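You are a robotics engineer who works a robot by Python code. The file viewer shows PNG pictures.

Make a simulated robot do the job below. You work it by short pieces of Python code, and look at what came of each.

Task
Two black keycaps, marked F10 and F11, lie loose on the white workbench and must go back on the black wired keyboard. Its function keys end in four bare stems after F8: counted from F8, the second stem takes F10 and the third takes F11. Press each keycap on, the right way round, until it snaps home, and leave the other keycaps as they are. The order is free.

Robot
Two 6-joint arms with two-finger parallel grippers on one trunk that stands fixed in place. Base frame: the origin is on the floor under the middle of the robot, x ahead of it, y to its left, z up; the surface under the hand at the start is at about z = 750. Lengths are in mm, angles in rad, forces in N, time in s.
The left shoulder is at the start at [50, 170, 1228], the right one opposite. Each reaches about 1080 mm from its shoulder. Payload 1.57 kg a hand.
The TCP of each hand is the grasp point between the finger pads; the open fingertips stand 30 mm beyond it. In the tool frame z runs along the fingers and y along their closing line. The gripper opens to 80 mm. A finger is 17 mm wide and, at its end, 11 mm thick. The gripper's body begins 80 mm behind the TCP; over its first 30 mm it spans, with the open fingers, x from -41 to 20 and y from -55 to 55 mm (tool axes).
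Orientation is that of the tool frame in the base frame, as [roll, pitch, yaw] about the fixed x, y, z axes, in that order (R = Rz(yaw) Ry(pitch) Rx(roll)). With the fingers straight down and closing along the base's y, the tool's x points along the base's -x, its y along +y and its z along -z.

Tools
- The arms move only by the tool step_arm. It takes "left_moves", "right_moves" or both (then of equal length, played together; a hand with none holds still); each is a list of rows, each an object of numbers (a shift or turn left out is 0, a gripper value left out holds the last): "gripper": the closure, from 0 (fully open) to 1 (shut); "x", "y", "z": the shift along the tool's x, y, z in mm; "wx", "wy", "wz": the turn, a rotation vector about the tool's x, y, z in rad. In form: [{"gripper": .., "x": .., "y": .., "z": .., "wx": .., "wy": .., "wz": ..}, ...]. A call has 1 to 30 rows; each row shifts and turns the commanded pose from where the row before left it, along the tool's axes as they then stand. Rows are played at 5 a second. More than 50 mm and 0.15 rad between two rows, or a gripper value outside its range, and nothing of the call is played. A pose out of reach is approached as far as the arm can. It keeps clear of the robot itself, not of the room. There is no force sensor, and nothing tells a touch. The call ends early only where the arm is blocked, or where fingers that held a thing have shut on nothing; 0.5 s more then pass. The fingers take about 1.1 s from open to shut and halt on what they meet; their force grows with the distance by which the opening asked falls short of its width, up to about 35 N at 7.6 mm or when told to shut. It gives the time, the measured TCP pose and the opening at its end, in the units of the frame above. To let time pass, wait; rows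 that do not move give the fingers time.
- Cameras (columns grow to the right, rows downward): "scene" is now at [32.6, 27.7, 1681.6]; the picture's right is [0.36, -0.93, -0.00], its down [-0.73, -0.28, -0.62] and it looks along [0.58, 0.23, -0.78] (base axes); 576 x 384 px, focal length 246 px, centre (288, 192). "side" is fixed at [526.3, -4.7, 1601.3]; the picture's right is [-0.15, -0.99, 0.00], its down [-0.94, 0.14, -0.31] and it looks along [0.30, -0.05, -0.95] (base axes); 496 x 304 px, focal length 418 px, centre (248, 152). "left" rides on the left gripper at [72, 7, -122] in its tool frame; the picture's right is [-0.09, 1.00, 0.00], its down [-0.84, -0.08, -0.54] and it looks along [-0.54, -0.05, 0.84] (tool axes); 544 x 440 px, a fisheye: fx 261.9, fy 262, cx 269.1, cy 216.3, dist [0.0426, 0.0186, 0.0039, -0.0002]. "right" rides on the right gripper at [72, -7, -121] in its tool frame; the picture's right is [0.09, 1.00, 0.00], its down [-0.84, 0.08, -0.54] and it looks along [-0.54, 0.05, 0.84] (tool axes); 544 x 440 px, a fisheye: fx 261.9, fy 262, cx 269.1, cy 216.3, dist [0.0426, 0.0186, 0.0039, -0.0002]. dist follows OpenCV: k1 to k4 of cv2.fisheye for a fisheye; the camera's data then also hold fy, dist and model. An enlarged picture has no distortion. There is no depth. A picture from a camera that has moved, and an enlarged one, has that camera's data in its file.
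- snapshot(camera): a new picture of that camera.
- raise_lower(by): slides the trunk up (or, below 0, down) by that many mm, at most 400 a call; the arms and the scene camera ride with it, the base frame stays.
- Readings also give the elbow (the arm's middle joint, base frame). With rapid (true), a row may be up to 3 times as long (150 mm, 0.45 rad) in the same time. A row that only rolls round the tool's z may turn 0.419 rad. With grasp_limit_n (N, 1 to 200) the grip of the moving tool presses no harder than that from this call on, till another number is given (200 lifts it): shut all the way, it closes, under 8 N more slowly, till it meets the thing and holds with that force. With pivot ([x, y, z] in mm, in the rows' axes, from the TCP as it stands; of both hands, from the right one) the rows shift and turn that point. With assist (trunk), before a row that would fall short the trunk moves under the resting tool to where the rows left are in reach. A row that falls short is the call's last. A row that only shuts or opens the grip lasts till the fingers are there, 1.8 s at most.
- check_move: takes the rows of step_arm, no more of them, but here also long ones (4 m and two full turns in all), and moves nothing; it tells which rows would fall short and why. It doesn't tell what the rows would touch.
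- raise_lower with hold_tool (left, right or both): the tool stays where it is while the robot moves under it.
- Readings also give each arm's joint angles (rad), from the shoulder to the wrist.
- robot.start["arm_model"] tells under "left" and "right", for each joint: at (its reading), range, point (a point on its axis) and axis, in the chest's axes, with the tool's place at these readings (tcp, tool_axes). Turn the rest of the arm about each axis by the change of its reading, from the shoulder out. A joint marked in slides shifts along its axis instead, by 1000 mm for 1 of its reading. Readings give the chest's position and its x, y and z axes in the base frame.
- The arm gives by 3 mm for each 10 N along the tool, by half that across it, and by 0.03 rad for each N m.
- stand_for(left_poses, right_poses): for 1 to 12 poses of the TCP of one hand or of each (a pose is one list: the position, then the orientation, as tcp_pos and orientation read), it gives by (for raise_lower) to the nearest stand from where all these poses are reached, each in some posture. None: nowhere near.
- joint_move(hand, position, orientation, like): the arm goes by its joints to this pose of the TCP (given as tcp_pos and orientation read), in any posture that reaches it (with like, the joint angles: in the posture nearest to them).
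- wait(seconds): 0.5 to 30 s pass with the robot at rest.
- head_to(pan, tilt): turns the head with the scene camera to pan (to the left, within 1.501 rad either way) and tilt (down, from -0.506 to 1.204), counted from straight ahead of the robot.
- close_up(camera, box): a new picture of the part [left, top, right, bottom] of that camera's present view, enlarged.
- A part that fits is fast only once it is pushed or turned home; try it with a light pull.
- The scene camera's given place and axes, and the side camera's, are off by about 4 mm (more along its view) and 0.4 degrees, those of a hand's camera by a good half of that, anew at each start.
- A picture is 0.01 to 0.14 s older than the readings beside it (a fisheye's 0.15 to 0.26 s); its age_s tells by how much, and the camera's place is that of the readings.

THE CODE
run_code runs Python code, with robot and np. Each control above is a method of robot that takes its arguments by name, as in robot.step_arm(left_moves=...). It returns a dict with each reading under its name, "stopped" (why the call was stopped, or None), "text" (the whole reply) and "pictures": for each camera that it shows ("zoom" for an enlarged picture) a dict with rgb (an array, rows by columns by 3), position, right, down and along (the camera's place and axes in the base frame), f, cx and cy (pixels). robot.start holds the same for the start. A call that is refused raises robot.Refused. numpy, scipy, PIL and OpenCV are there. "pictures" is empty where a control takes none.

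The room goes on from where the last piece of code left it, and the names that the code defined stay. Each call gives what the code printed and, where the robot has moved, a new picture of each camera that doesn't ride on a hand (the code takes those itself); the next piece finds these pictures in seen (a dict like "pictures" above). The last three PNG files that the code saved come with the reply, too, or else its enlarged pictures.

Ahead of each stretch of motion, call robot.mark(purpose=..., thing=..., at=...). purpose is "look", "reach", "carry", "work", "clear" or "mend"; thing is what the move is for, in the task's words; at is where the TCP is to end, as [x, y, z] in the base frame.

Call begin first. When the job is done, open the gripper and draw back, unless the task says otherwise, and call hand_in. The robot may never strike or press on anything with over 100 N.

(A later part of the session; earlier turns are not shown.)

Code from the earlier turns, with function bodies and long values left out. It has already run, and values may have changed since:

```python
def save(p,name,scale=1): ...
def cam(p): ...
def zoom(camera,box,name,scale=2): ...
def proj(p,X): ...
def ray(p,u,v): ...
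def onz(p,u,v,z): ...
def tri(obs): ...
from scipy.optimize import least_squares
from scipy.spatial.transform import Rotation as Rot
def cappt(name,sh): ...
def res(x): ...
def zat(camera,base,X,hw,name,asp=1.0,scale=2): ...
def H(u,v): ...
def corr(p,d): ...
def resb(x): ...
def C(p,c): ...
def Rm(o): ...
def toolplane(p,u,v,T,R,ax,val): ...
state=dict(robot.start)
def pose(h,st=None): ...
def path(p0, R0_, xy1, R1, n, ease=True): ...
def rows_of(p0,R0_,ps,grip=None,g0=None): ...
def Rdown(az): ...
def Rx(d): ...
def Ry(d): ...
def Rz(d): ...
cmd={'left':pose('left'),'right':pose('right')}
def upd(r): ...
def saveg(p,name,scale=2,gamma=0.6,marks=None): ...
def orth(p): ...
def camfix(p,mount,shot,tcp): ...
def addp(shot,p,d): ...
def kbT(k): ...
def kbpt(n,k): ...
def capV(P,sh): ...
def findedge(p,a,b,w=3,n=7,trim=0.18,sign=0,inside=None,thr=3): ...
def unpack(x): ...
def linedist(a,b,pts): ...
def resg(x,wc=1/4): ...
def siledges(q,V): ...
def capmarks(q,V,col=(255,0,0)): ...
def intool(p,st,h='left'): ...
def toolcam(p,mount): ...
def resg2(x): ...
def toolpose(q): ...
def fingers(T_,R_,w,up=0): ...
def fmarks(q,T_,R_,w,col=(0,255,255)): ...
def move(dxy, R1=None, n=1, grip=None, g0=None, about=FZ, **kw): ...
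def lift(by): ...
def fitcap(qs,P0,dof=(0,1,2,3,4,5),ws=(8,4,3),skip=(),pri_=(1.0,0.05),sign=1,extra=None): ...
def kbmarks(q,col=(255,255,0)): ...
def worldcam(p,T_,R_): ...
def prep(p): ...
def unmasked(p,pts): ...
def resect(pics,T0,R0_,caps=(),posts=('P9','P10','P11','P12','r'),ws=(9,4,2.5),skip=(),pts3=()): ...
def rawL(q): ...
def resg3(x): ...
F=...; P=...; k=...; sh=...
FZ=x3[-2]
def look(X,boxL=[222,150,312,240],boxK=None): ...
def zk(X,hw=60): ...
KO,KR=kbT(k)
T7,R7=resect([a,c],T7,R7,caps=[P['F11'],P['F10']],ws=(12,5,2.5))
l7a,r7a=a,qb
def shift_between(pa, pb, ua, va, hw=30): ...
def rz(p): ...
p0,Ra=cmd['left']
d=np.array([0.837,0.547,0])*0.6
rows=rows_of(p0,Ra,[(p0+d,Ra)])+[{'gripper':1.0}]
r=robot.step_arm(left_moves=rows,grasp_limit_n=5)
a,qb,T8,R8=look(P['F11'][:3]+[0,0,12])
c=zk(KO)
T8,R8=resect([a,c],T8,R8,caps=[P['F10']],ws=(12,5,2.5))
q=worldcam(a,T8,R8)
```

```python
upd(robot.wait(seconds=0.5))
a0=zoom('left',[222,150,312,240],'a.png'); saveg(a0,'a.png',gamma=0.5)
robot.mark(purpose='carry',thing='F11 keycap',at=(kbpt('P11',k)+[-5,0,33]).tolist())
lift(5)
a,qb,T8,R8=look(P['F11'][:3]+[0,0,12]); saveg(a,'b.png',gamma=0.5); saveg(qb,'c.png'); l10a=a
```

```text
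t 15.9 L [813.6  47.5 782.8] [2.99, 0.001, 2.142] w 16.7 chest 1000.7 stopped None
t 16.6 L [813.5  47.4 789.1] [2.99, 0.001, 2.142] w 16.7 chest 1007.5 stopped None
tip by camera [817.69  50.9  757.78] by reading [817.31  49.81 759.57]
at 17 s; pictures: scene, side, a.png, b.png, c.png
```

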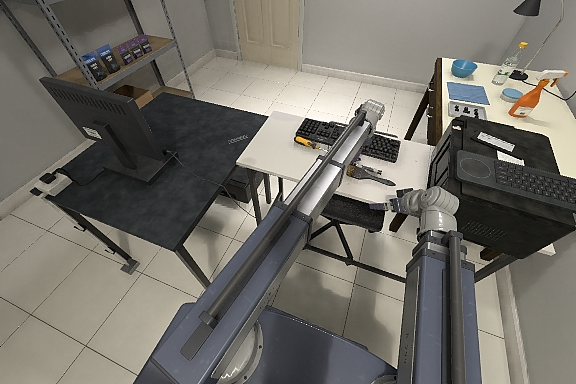

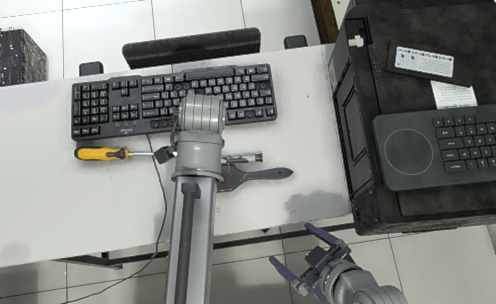

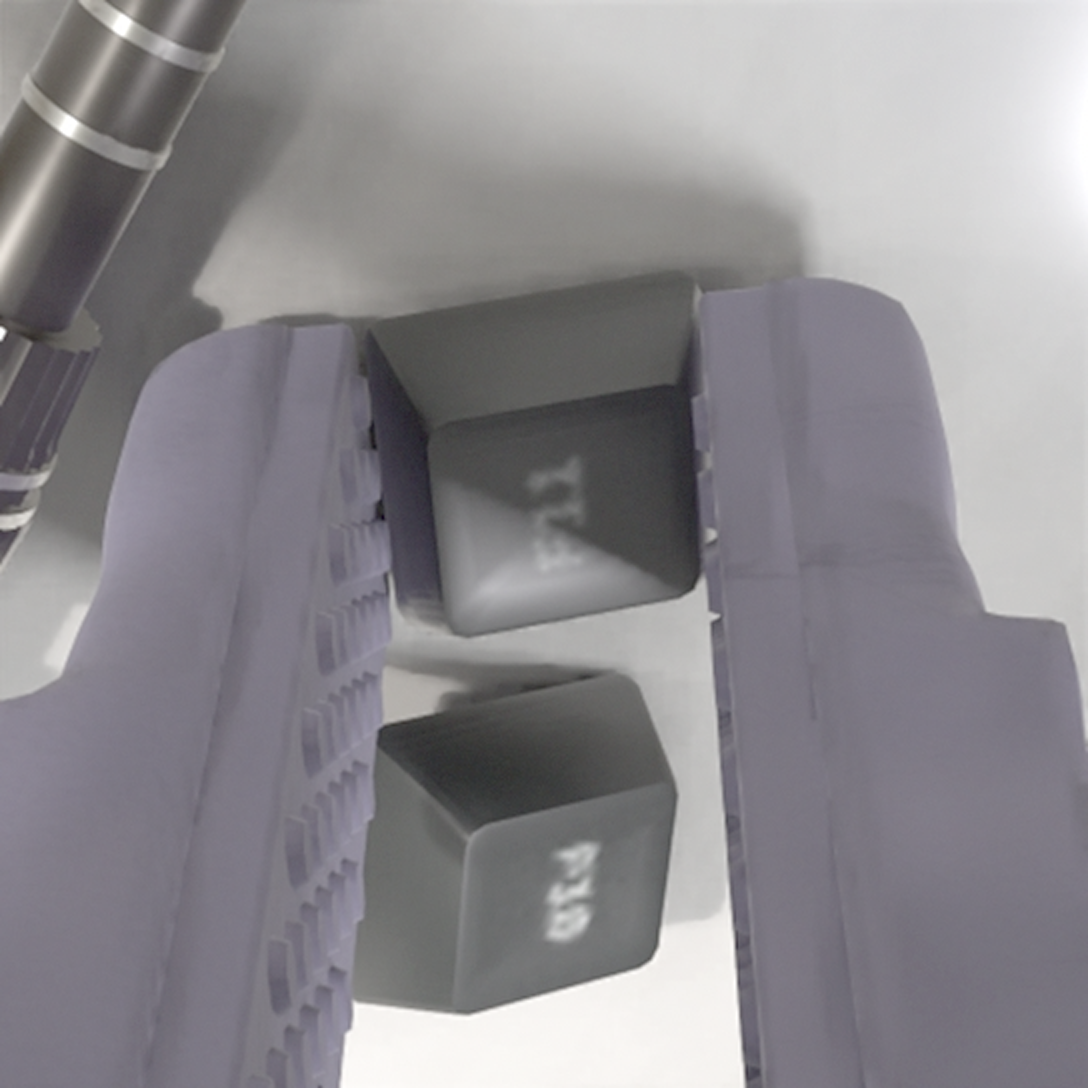

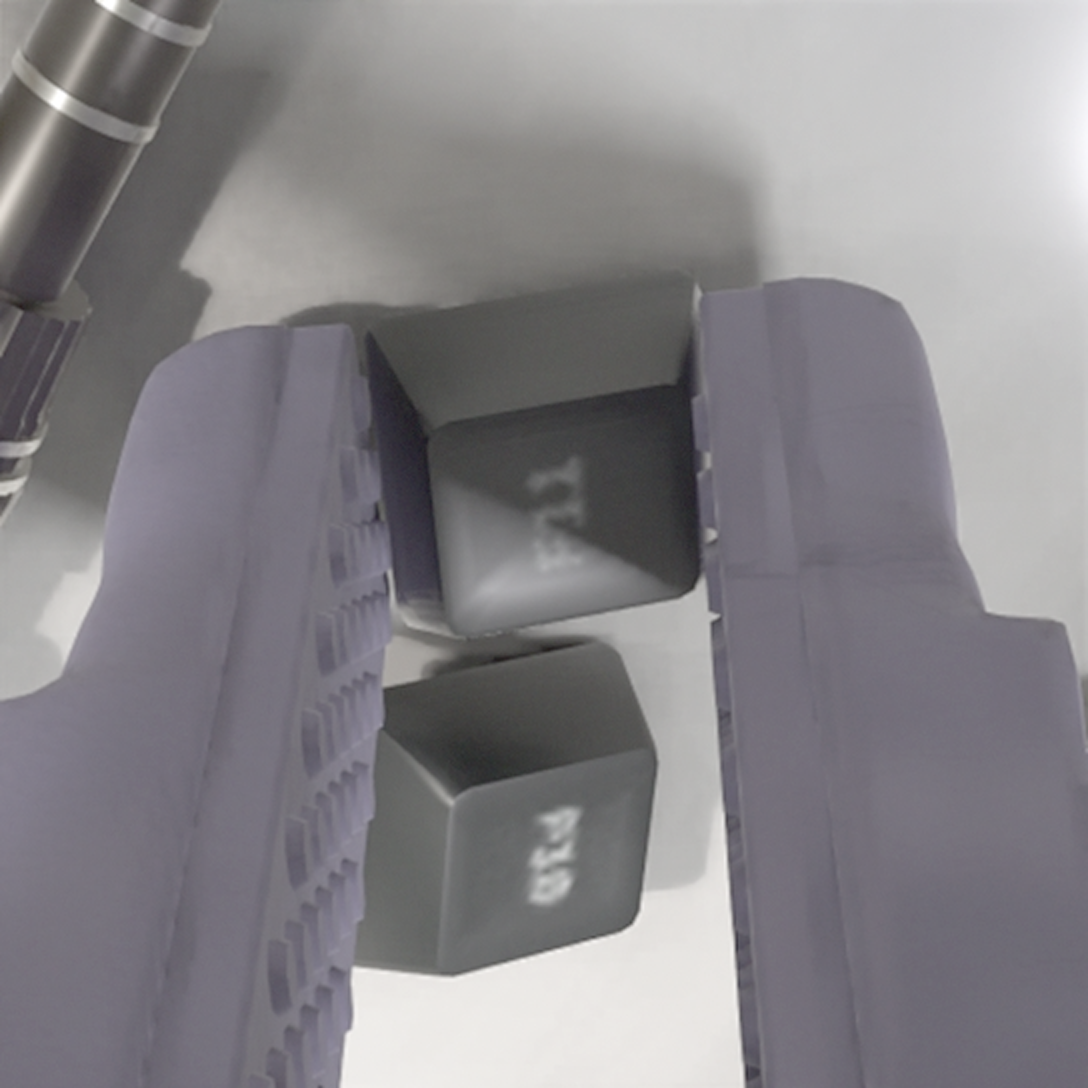

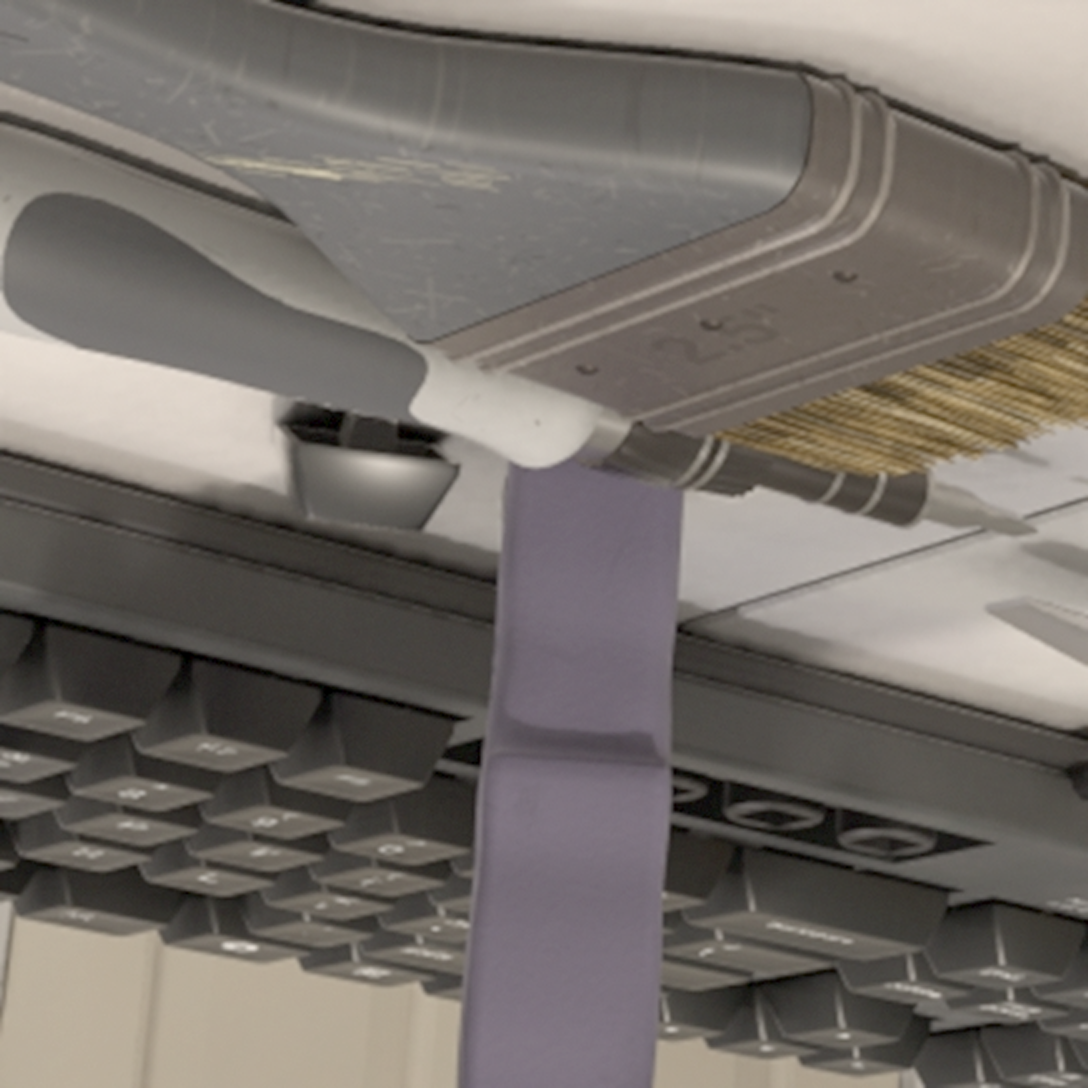

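```python
lift(24)
a,qb,T8,R8=look(P['F11'][:3]+[0,0,28]); c=zk(KO); l11a=a
T11,R11=resect([c],T8,R8,ws=(12,5,2.5))
def edgepts(q,Pc,es,w=4,n=9):
    uv=proj(q,capV(Pc,sh)); out={}
    for e,sign in es.items():
        pts=findedge(q,uv[e[0]],uv[e[1]],w=w,sign=sign,inside=uv[:4].mean(0) if e[0]<4 else uv[4:].mean(0),thr=0.5,n=n)
        if len(pts)>2: out[e]=pts
    return out
def edgeoff(q,Pc,E):
    uv=proj(q,capV(Pc,sh)); return {e:np.round(linedist(uv[e[0]],uv[e[1]],pts),1) for e,pts in E.items()}
ES={(1,2):1,(5,6):0,(7,4):1,(4,5):0}
prep(l7a); q7=worldcam(l7a,T7,R7); print(edgeoff(q7,P['F11'],edgepts(q7,P['F11'],ES,w=3)))
def totool(Pc,T_,R_): return R_.T@(Pc[:3]-T_),R_.T@Rm(Pc[3:])
def toworld(g,T_,R_): return np.r_[T_+R_@g[0],Rot.from_matrix(R_@g[1]).as_euler('xyz')]
g7=totool(P['F11'],T7,R7); print(g7[0])
Pc=toworld((g7[0]+[0,-0.9,0],g7[1]@Rx(4)),T11,R11)
prep(a); q=worldcam(a,T11,R11)
def fitedges(qEs,P0,sp=(1,1,0.5),sr=(0.2,0.05,0.02),bias={},extra=None):
    def rs(d):
        V=capV(P0+d,sh); o=[]
        for q,E in qEs:
            uv=proj(q,V)
            for e,pts in E.items(): o+=list((linedist(uv[e[0]],uv[e[1]],pts)-bias.get(e,0))/0.5)
        if extra: o+=list(extra(P0+d))
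        return np.r_[o,d[:3]/sp,d[3:]/sr]
    s_=least_squares(rs,np.zeros(6),loss='cauchy',x_scale=[1,1,1,.1,.1,.1],f_scale=2); return P0+s_.x
Q=Pc
for w in (6,3): E=edgepts(q,Q,ES,w=w); Q=fitedges([(q,E)],Pc)
print(Q[:3],np.degrees(Q[3:]),edgeoff(q,Q,E)); g11=totool(Q,T11,R11); print('in tool',g11[0])
saveg(q,'a.png',gamma=0.5,marks=capmarks(q,capV(Q,sh))+fmarks(q,T11,R11,16.7)+[(np.array(p_),(255,255,0),None) for p_ in E.values()]); saveg(qb,'b.png',marks=capmarks(qb,capV(Q,sh))[:1]+kbmarks(qb))
```

```text
t 17.7 L [814.9  47.8 812.4] [2.99, -0.001, 2.142] w 17.1 chest 1029.1 stopped None
tip by camera [818.04  49.74 781.68] by reading [818.68  50.26 782.87]
resect tip [817.22  49.93 782.23] sd [0.61 0.26 0.79] rot [-0.01 -0.    0.02] edges 7 median res 0.1
{(1, 2): array([ 0.3,  0.3,  0. , -0.1, -0. ,  0.1, -0.1, -0.1, -0.1]), (5, 6): array([-0.2, -0.4, -0.4, -0.5, -0.5, -0.4, -0.4, -0.4, -0.4]), (7, 4): array([0.4, 0.4, 0.5, 0.2, 0.4, 0.3, 0.1, 0.3, 0.3])}
[-0.62  1.06 31.6 ]
[818.41  50.04 780.57] [ -3.41   0.6  121.49] {(5, 6): array([-1.2,  0.1,  0.8, -1.5, -0.9,  1.5,  0.5]), (7, 4): array([ 4.8,  0.1, -0.1,  0.2, -0.4]), (4, 5): array([-0.1,  2.3, -0.2])}
in tool [-0.55  0.79 31.68]
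at 19 s; pictures: scene, side, a.png, b.png
```

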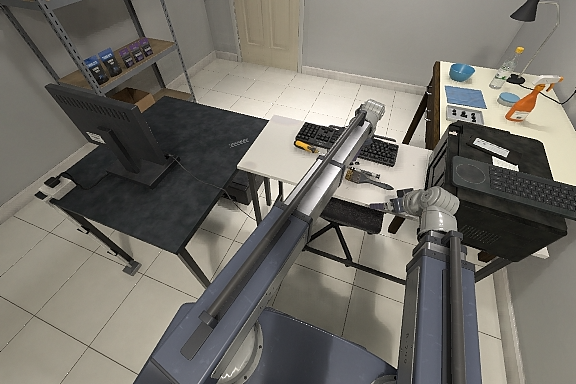

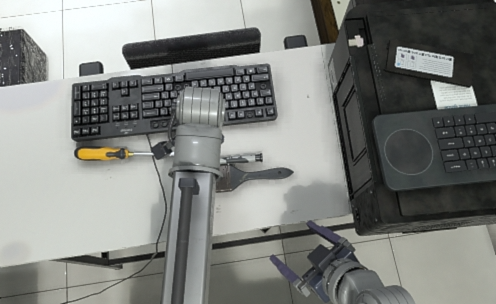

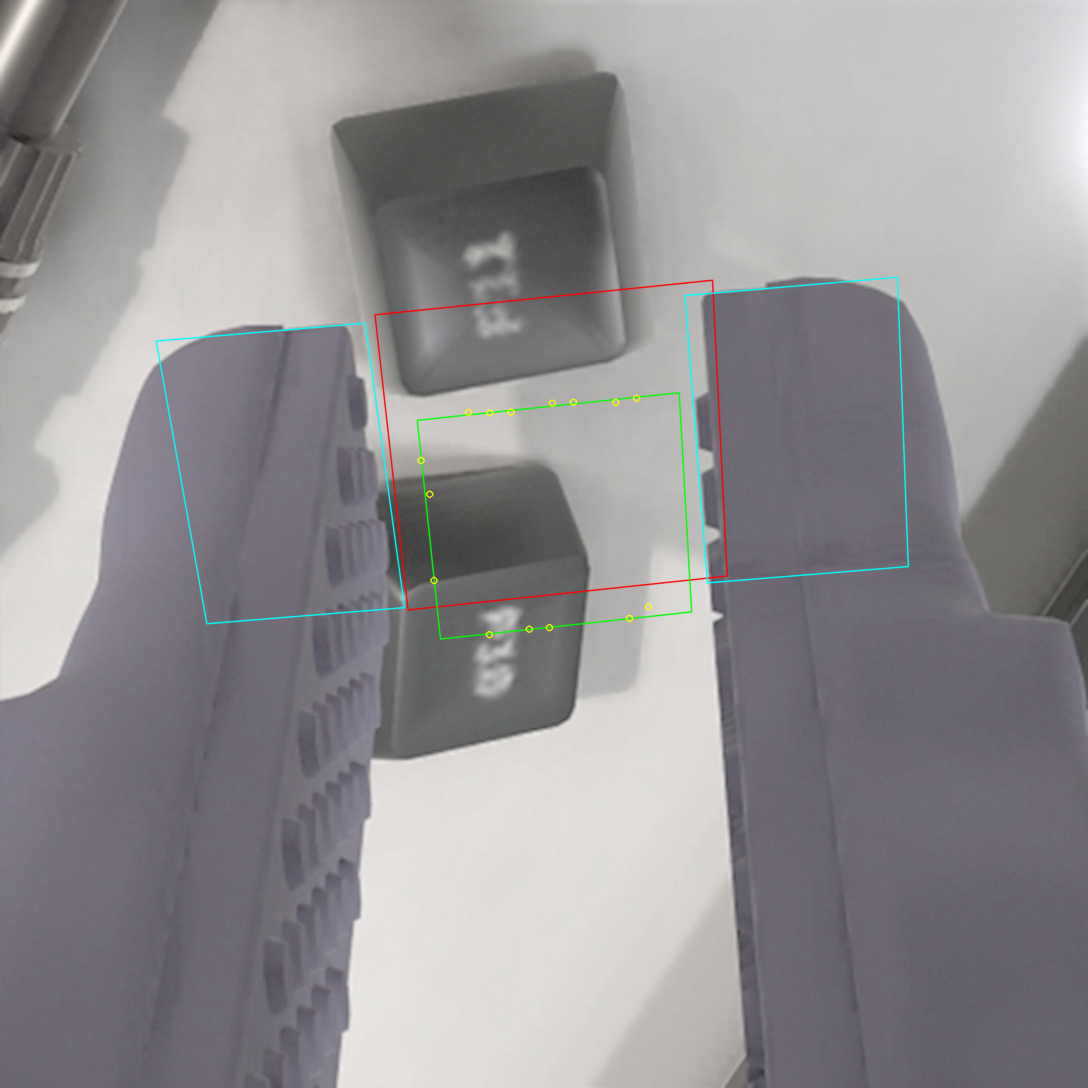

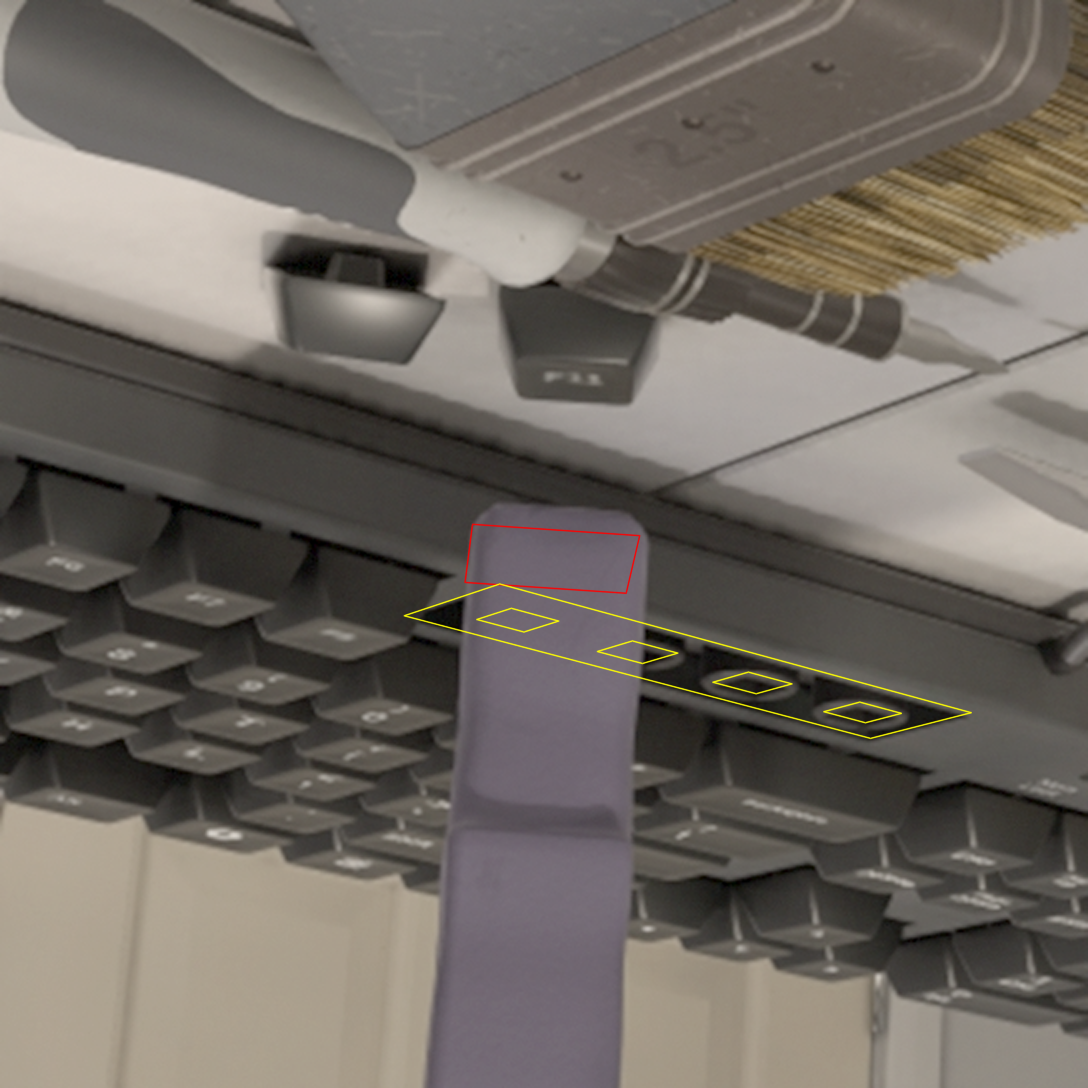

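```python
r=robot.snapshot(camera='left'); print(r['text'],[k_ for k_ in r]); 
a=zoom('left',[212,130,312,230],'a.png'); saveg(a,'a.png'); l12a=a
print(a['age_s'])
```

```text
taken ['stopped', 'text', 'taken', 'pictures']
0.164
at 19 s; pictures: a.png
```

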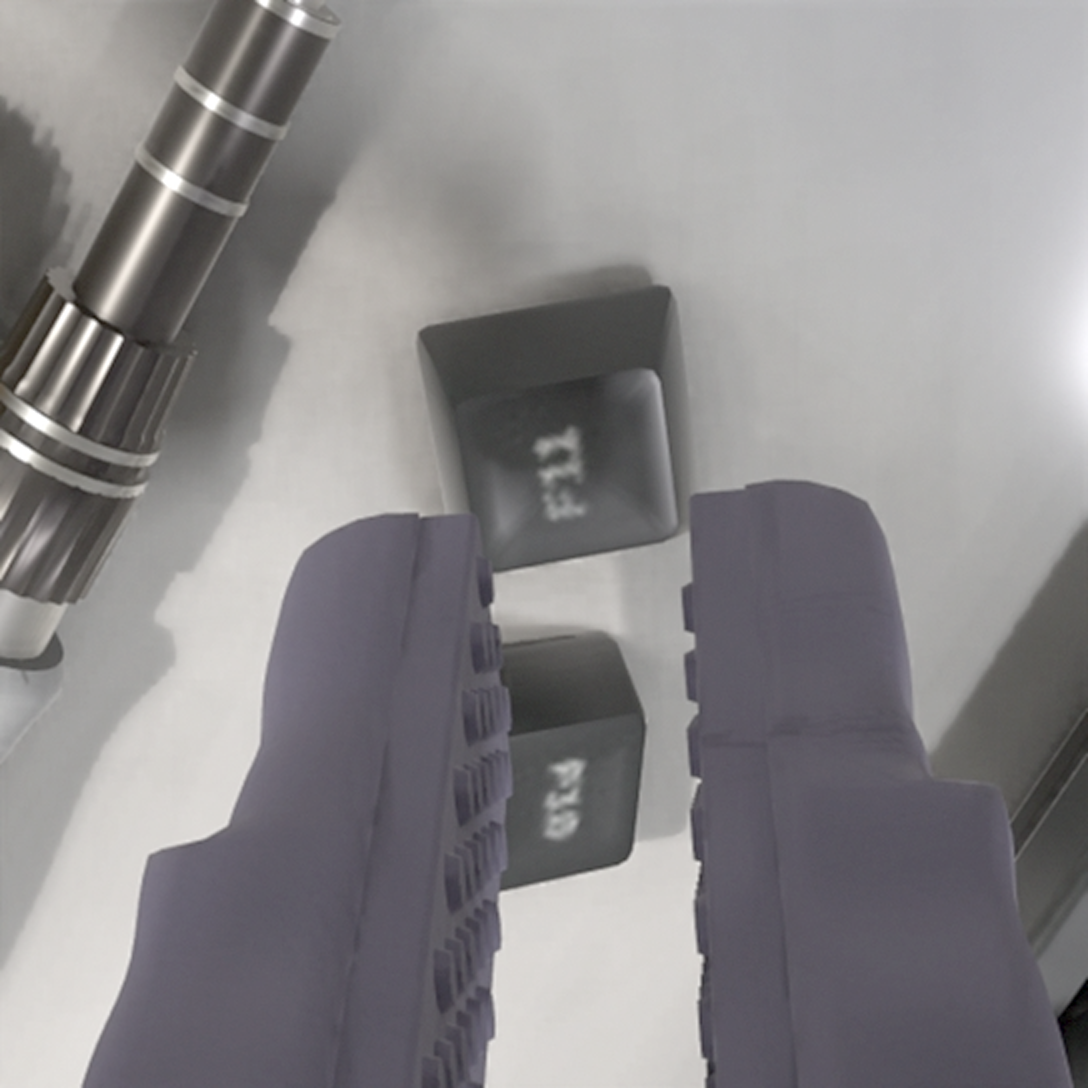

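```python
c=zk(KO); a=l12a
T12,R12=resect([a,c],T11,R11,caps=[P['F10']],ws=(8,4,2.5))
q=worldcam(a,T12,R12)
Q,es,rms=fitcap([q],P['F11']+[0.3,1.3,0,0,0,0],dof=(0,1,5),ws=(8,4,3),pri_=(3,0.1)); print(Q[:3],np.degrees(Q[5]),es,rms)
saveg(q,'a.png',marks=capmarks(q,capV(Q,sh))+capmarks(q,capV(P['F10'],sh)))
F11b=Q
# how the cap sat in the fingers
prep(l10a); q=worldcam(l10a,T7,R7); Pc=toworld((g7[0]+[0,-0.9,0],g7[1]@Rx(4)),T7,R7); Q=Pc
for w in (6,3): E=edgepts(q,Q,ES,w=w); Q=fitedges([(q,E)],Pc)
print(Q[:3],np.degrees(Q[3:]),totool(Q,T7,R7)[0]); saveg(q,'b.png',gamma=0.5,marks=capmarks(q,capV(Q,sh))+fmarks(q,T7,R7,16.7))
```

```text
resect tip [817.43  49.89 782.09] sd [0.07 0.11 0.13] rot [-0.    0.01  0.07] edges 10 median res 0.13
[818.57  52.04 751.51] 124.52103554861422 [(0, 1), (1, 2), (2, 3), (7, 4)] 0.7973502966175808
[817.02  50.06 750.86] [  4.42  -0.64 122.24] [-0.36 -0.06 32.1 ]
at 19 s; pictures: a.png, b.png
```

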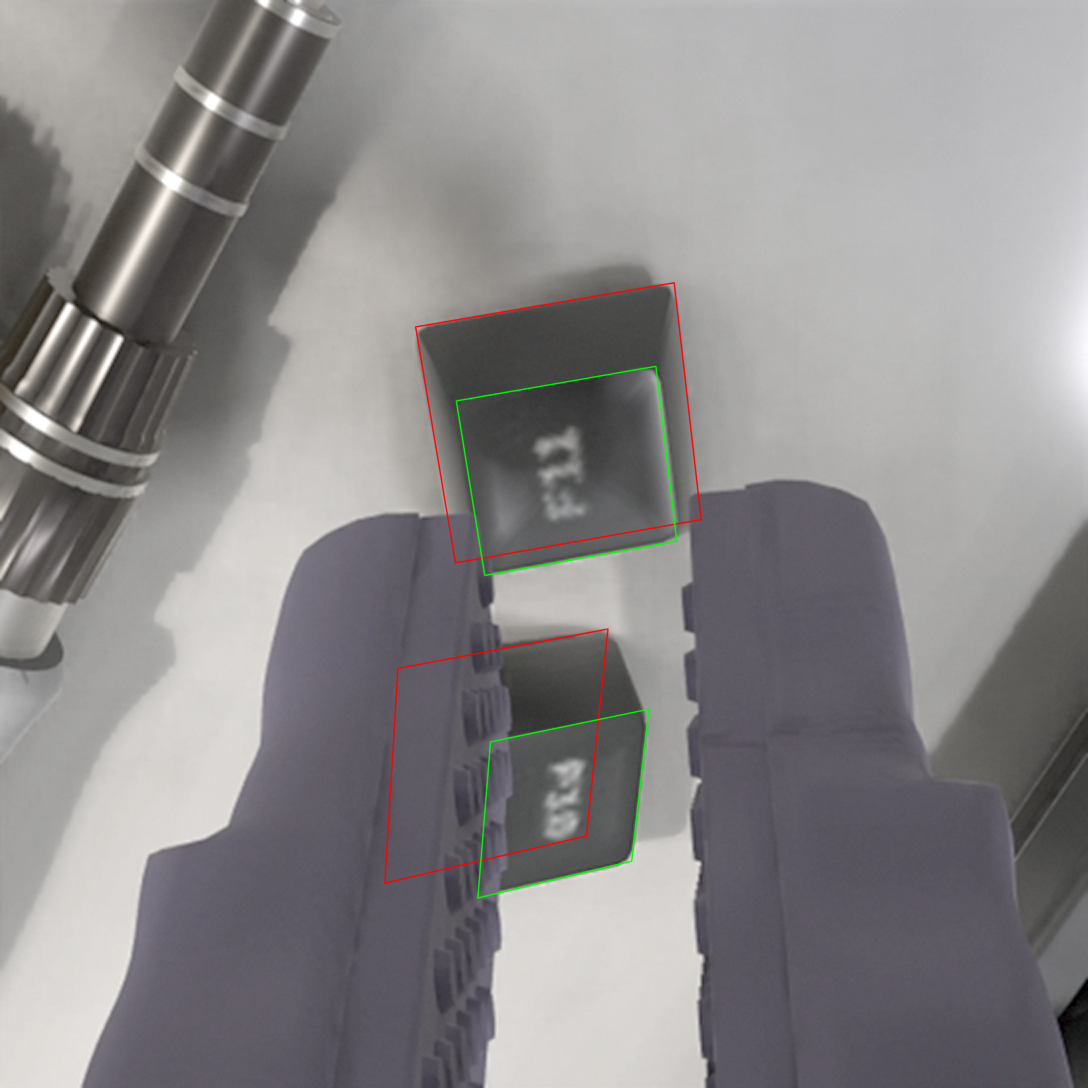

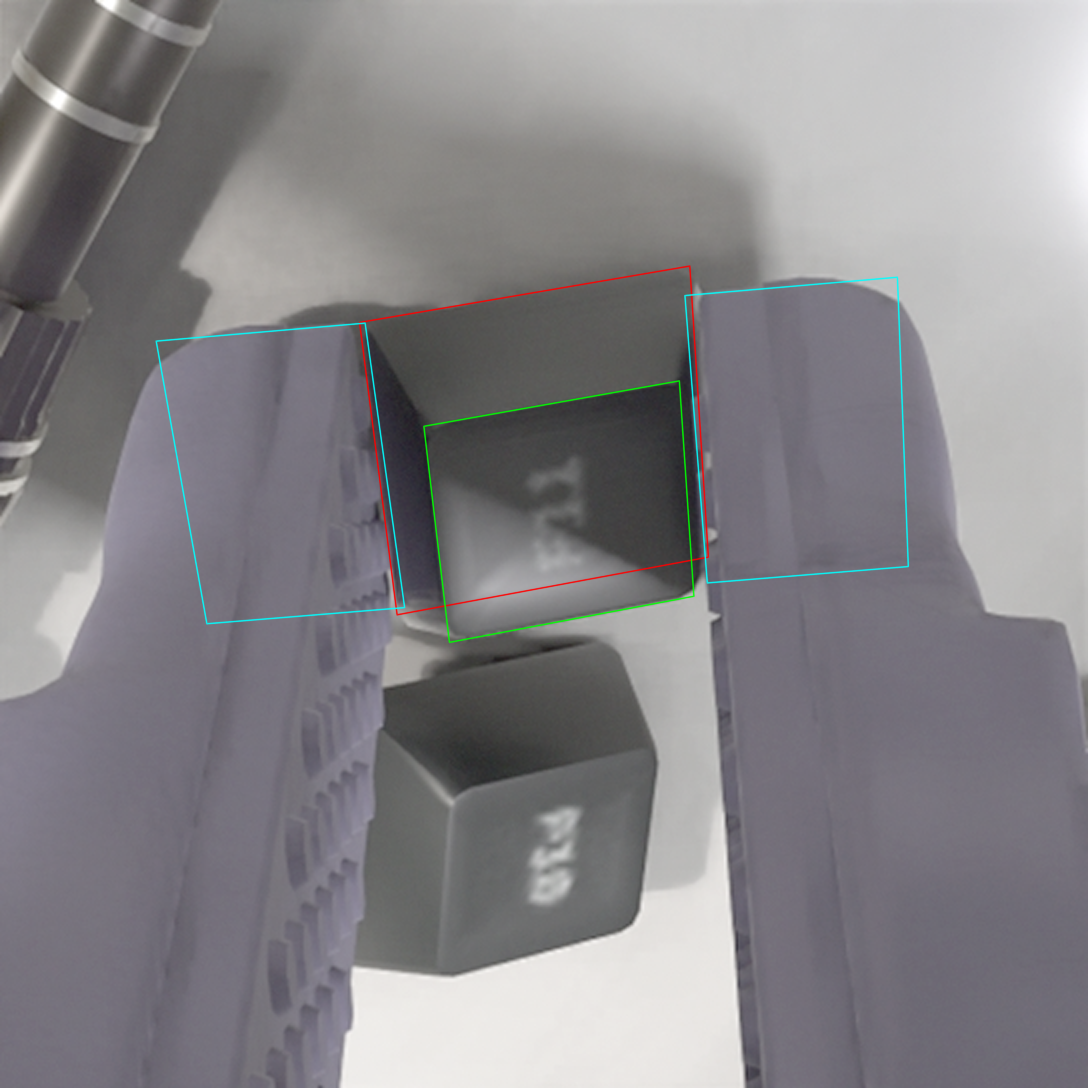

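```python
tipG=F11b[:3]+Rm(F11b[3:])@[0,0.4,1.35]
robot.mark(purpose='mend',thing='F11 keycap',at=(tipG-FZ*R12[:,2]).tolist())
dxy=tipG-(T12+FZ*R12[:,2]); print(dxy)
p0,Ra=cmd['left']; RG=Rz(124.5-np.degrees(Rot.from_matrix(R12).as_euler('xyz')[2]))@Ra
ps=path(p0,Ra,(p0+FZ*Ra[:,2])[:2]+dxy[:2]-FZ*RG[:2,2],RG,2)
r=robot.step_arm(left_moves=rows_of(p0,Ra,ps,grip=1-22/80)+[{'gripper':1-22/80}],grasp_limit_n=200); upd(r); cmd['left']=ps[-1]
if state['left_grip_width']>21:
    lift(-29.0)
a,qb,T8,R8=look(P['F11'][:3]+[0,0,12]); c=zk(KO)
T8,R8=resect([a,c],T8,R8,caps=[F11b,P['F10']],ws=(12,5,2.5))
print('in F11 frame',Rm(F11b[3:]).T@(T8+FZ*R8[:,2]-F11b[:3]),[f[:,2].min() for f in fingers(T8,R8,22)])
print(rz(qb))
q=worldcam(a,T8,R8); saveg(q,'a.png',marks=capmarks(q,capV(F11b,sh))+capmarks(q,capV(P['F10'],sh))+fmarks(q,T8,R8,22))
```

```text
[  0.81   1.92 -29.23]
t 19.7 L [814.9  48.1 812.6] [2.986, -0.003, 2.171] w 21.7 chest 1029.1 stopped None
t 20.8 L [814.9  49.1 783.1] [2.988, -0.003, 2.171] w 21.7 chest 1000.7 stopped None
tip by camera [817.85  51.47 754.02] by reading [818.62  51.75 753.58]
resect tip [818.33  52.07 753.01] sd [0.07 0.06 0.14] rot [-0.02  0.06  0.04] edges 14 median res 0.26
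in F11 frame [0.16 0.18 1.5 ] [np.float64(749.6237991509644), np.float64(754.6653287897491)]
[(0.98, 879.13), (1.0, 879.53)]
at 21 s; pictures: scene, side, a.png
```

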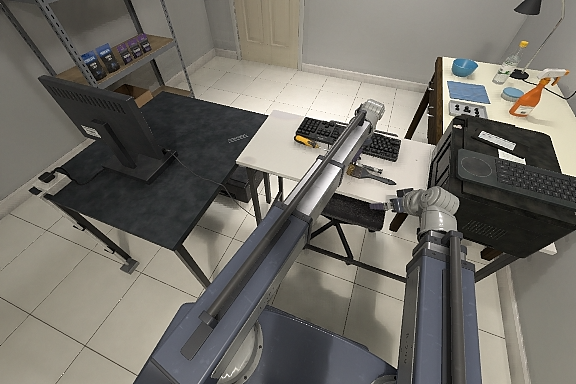

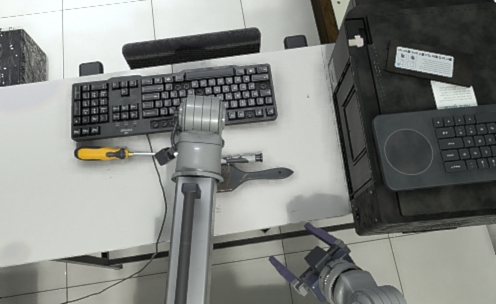

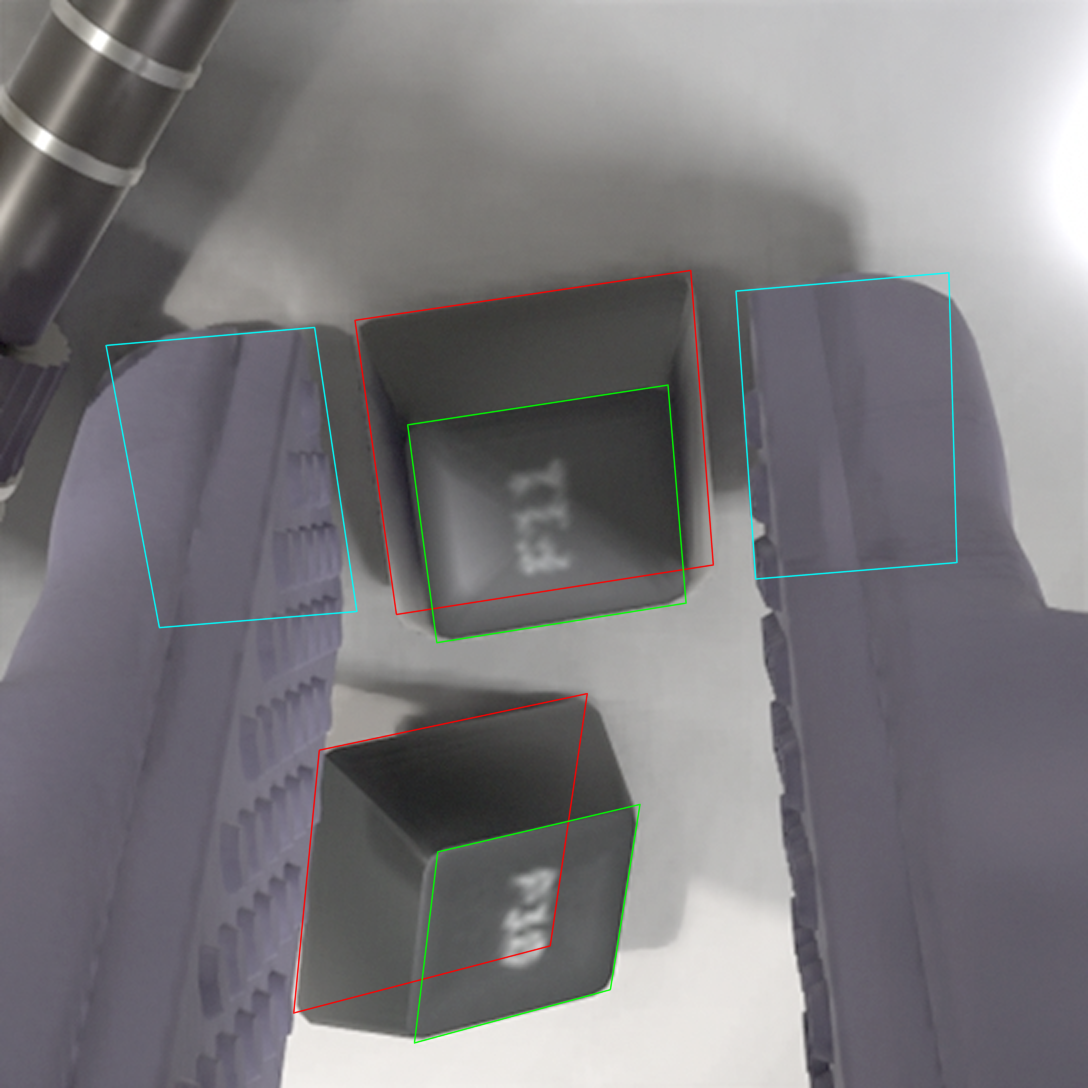

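```python
r=robot.step_arm(left_moves=[{'gripper':1-13.8/80},{},{}]); upd(r)
a,qb,T9,R9=look(P['F11'][:3]+[0,0,12]); c=zk(KO)
T9,R9=resect([a,c],T8,R8,caps=[P['F10']],ws=(8,4,2.5))
prep(a); q=worldcam(a,T9,R9); Pc=toworld((g7[0]+[0.4,-1.0,0.3],g7[1]@Rx(3)),T9,R9); Q=Pc
for w in (8,3): E=edgepts(q,Q,ES,w=w); Q=fitedges([(q,E)],Pc)
print(Q[:3],np.degrees(Q[3:]),totool(Q,T9,R9)[0]); saveg(q,'a.png',gamma=0.5,marks=capmarks(q,capV(Q,sh))+fmarks(q,T9,R9,state['left_grip_width'])); saveg(a,'b.png',gamma=0.5); l13a=a
```

```text
t 21.8 L [815.2  48.9 783.4] [2.986, -0.003, 2.171] w 16.5 chest 1000.7 stopped None
tip by camera [818.1   51.3  754.26] by reading [818.97  51.59 753.89]
resect tip [818.51  51.75 753.46] sd [0.06 0.07 0.12] rot [ 0.02 -0.02 -0.03] edges 11 median res 0.13
[818.83  51.92 751.16] [  0.06   0.23 124.57] [-0.04  0.   32.21]
at 22 s; pictures: scene, side, a.png, b.png
```

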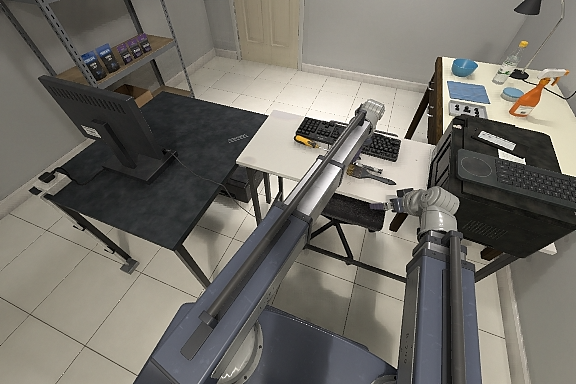

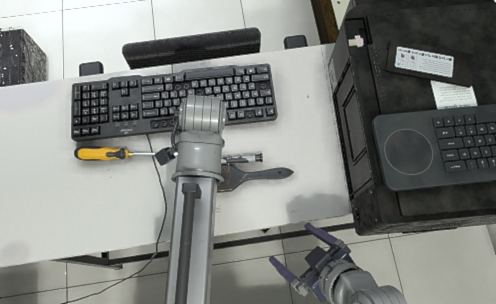

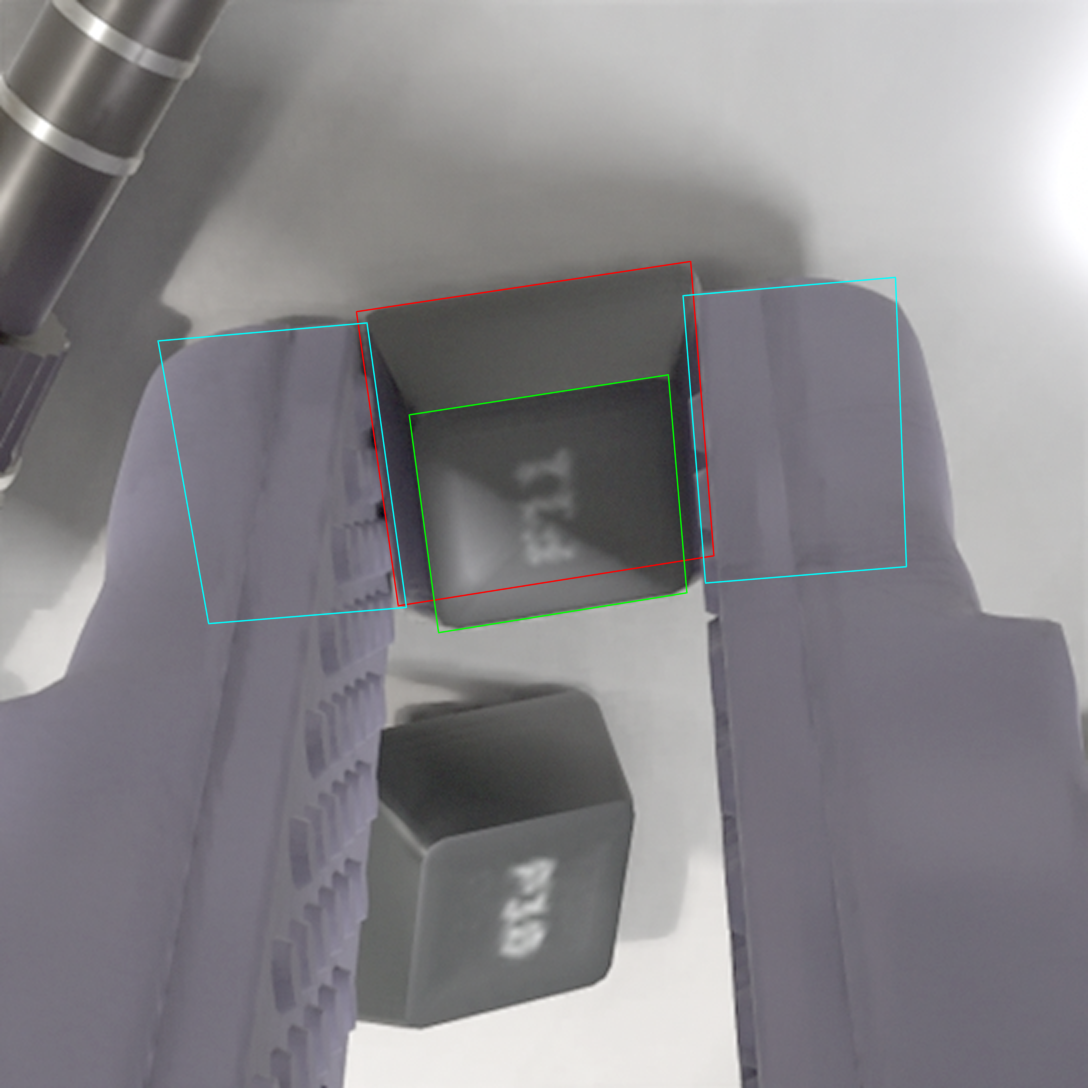

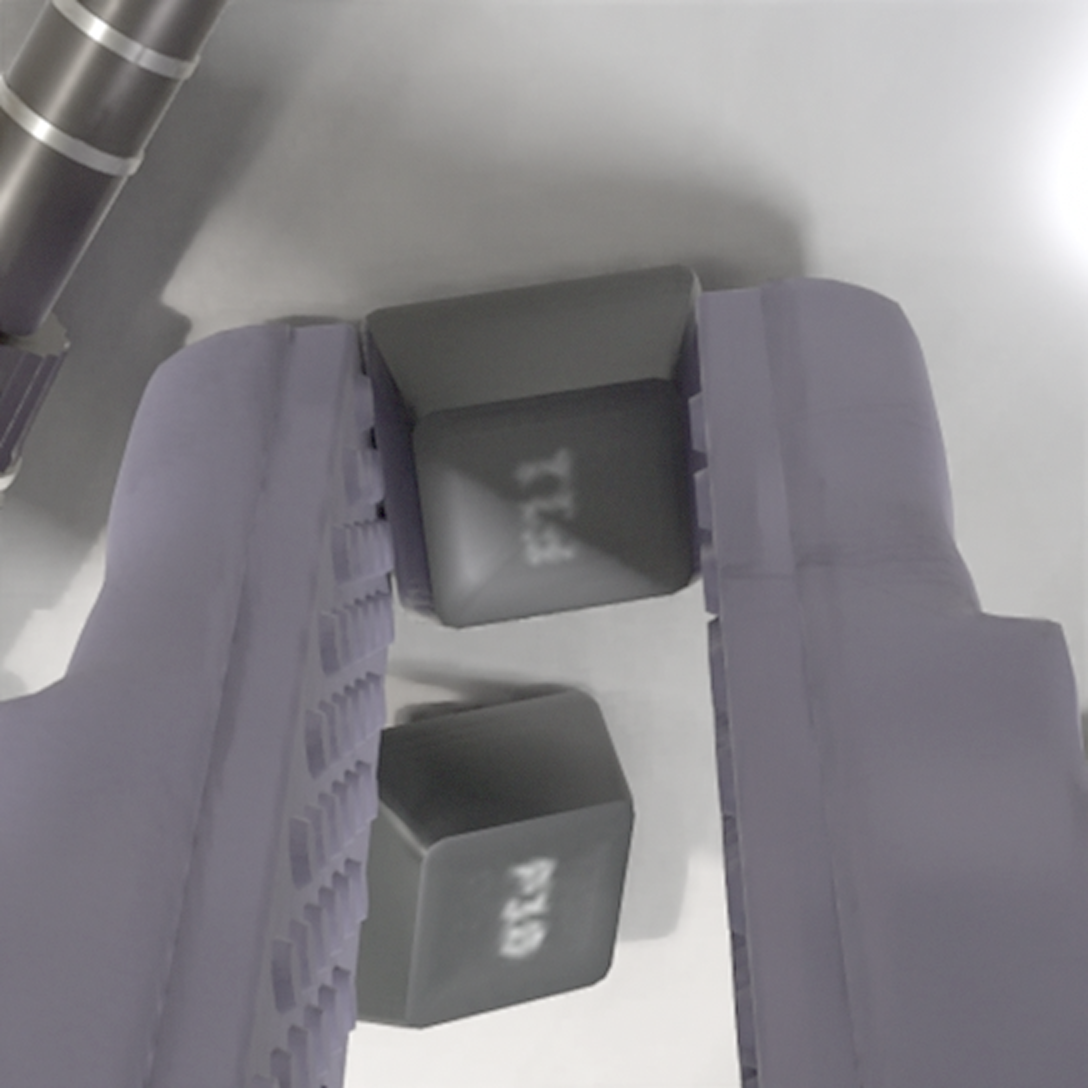

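```python
robot.mark(purpose='carry',thing='F11 keycap',at=(kbpt('P11',k)+[-5,0,35]).tolist())
g13=totool(Q,T9,R9)
lift(29)
a,qb,T10,R10=look(P['F11'][:3]+[0,0,28]); c=zk(KO)
T10,R10=resect([c],T10,R10,ws=(12,5,2.5))
prep(a); q=worldcam(a,T10,R10); Pc=toworld(g13,T10,R10); Q=Pc
for w in (8,3): E=edgepts(q,Q,ES,w=w); Q=fitedges([(q,E)],Pc)
print(Q[:3],np.degrees(Q[3:]),totool(Q,T10,R10)[0]); saveg(q,'a.png',gamma=0.5,marks=capmarks(q,capV(Q,sh))+fmarks(q,T10,R10,state['left_grip_width'])); saveg(qb,'b.png',gamma=0.5); l14a=a
```

```text
t 22.8 L [814.4  48.3 813.2] [2.988, -0.003, 2.171] w 16.4 chest 1029.9 stopped None
tip by camera [816.91  51.46 782.56] by reading [818.12  50.95 783.68]
resect tip [817.72  51.79 783.35] sd [0.56 0.26 0.74] rot [-0.02 -0.    0.03] edges 7 median res 0.12
[818.21  51.94 780.26] [  2.71   0.23 124.68] [-0.17  0.01 33.  ]
at 23 s; pictures: scene, side, a.png, b.png
```

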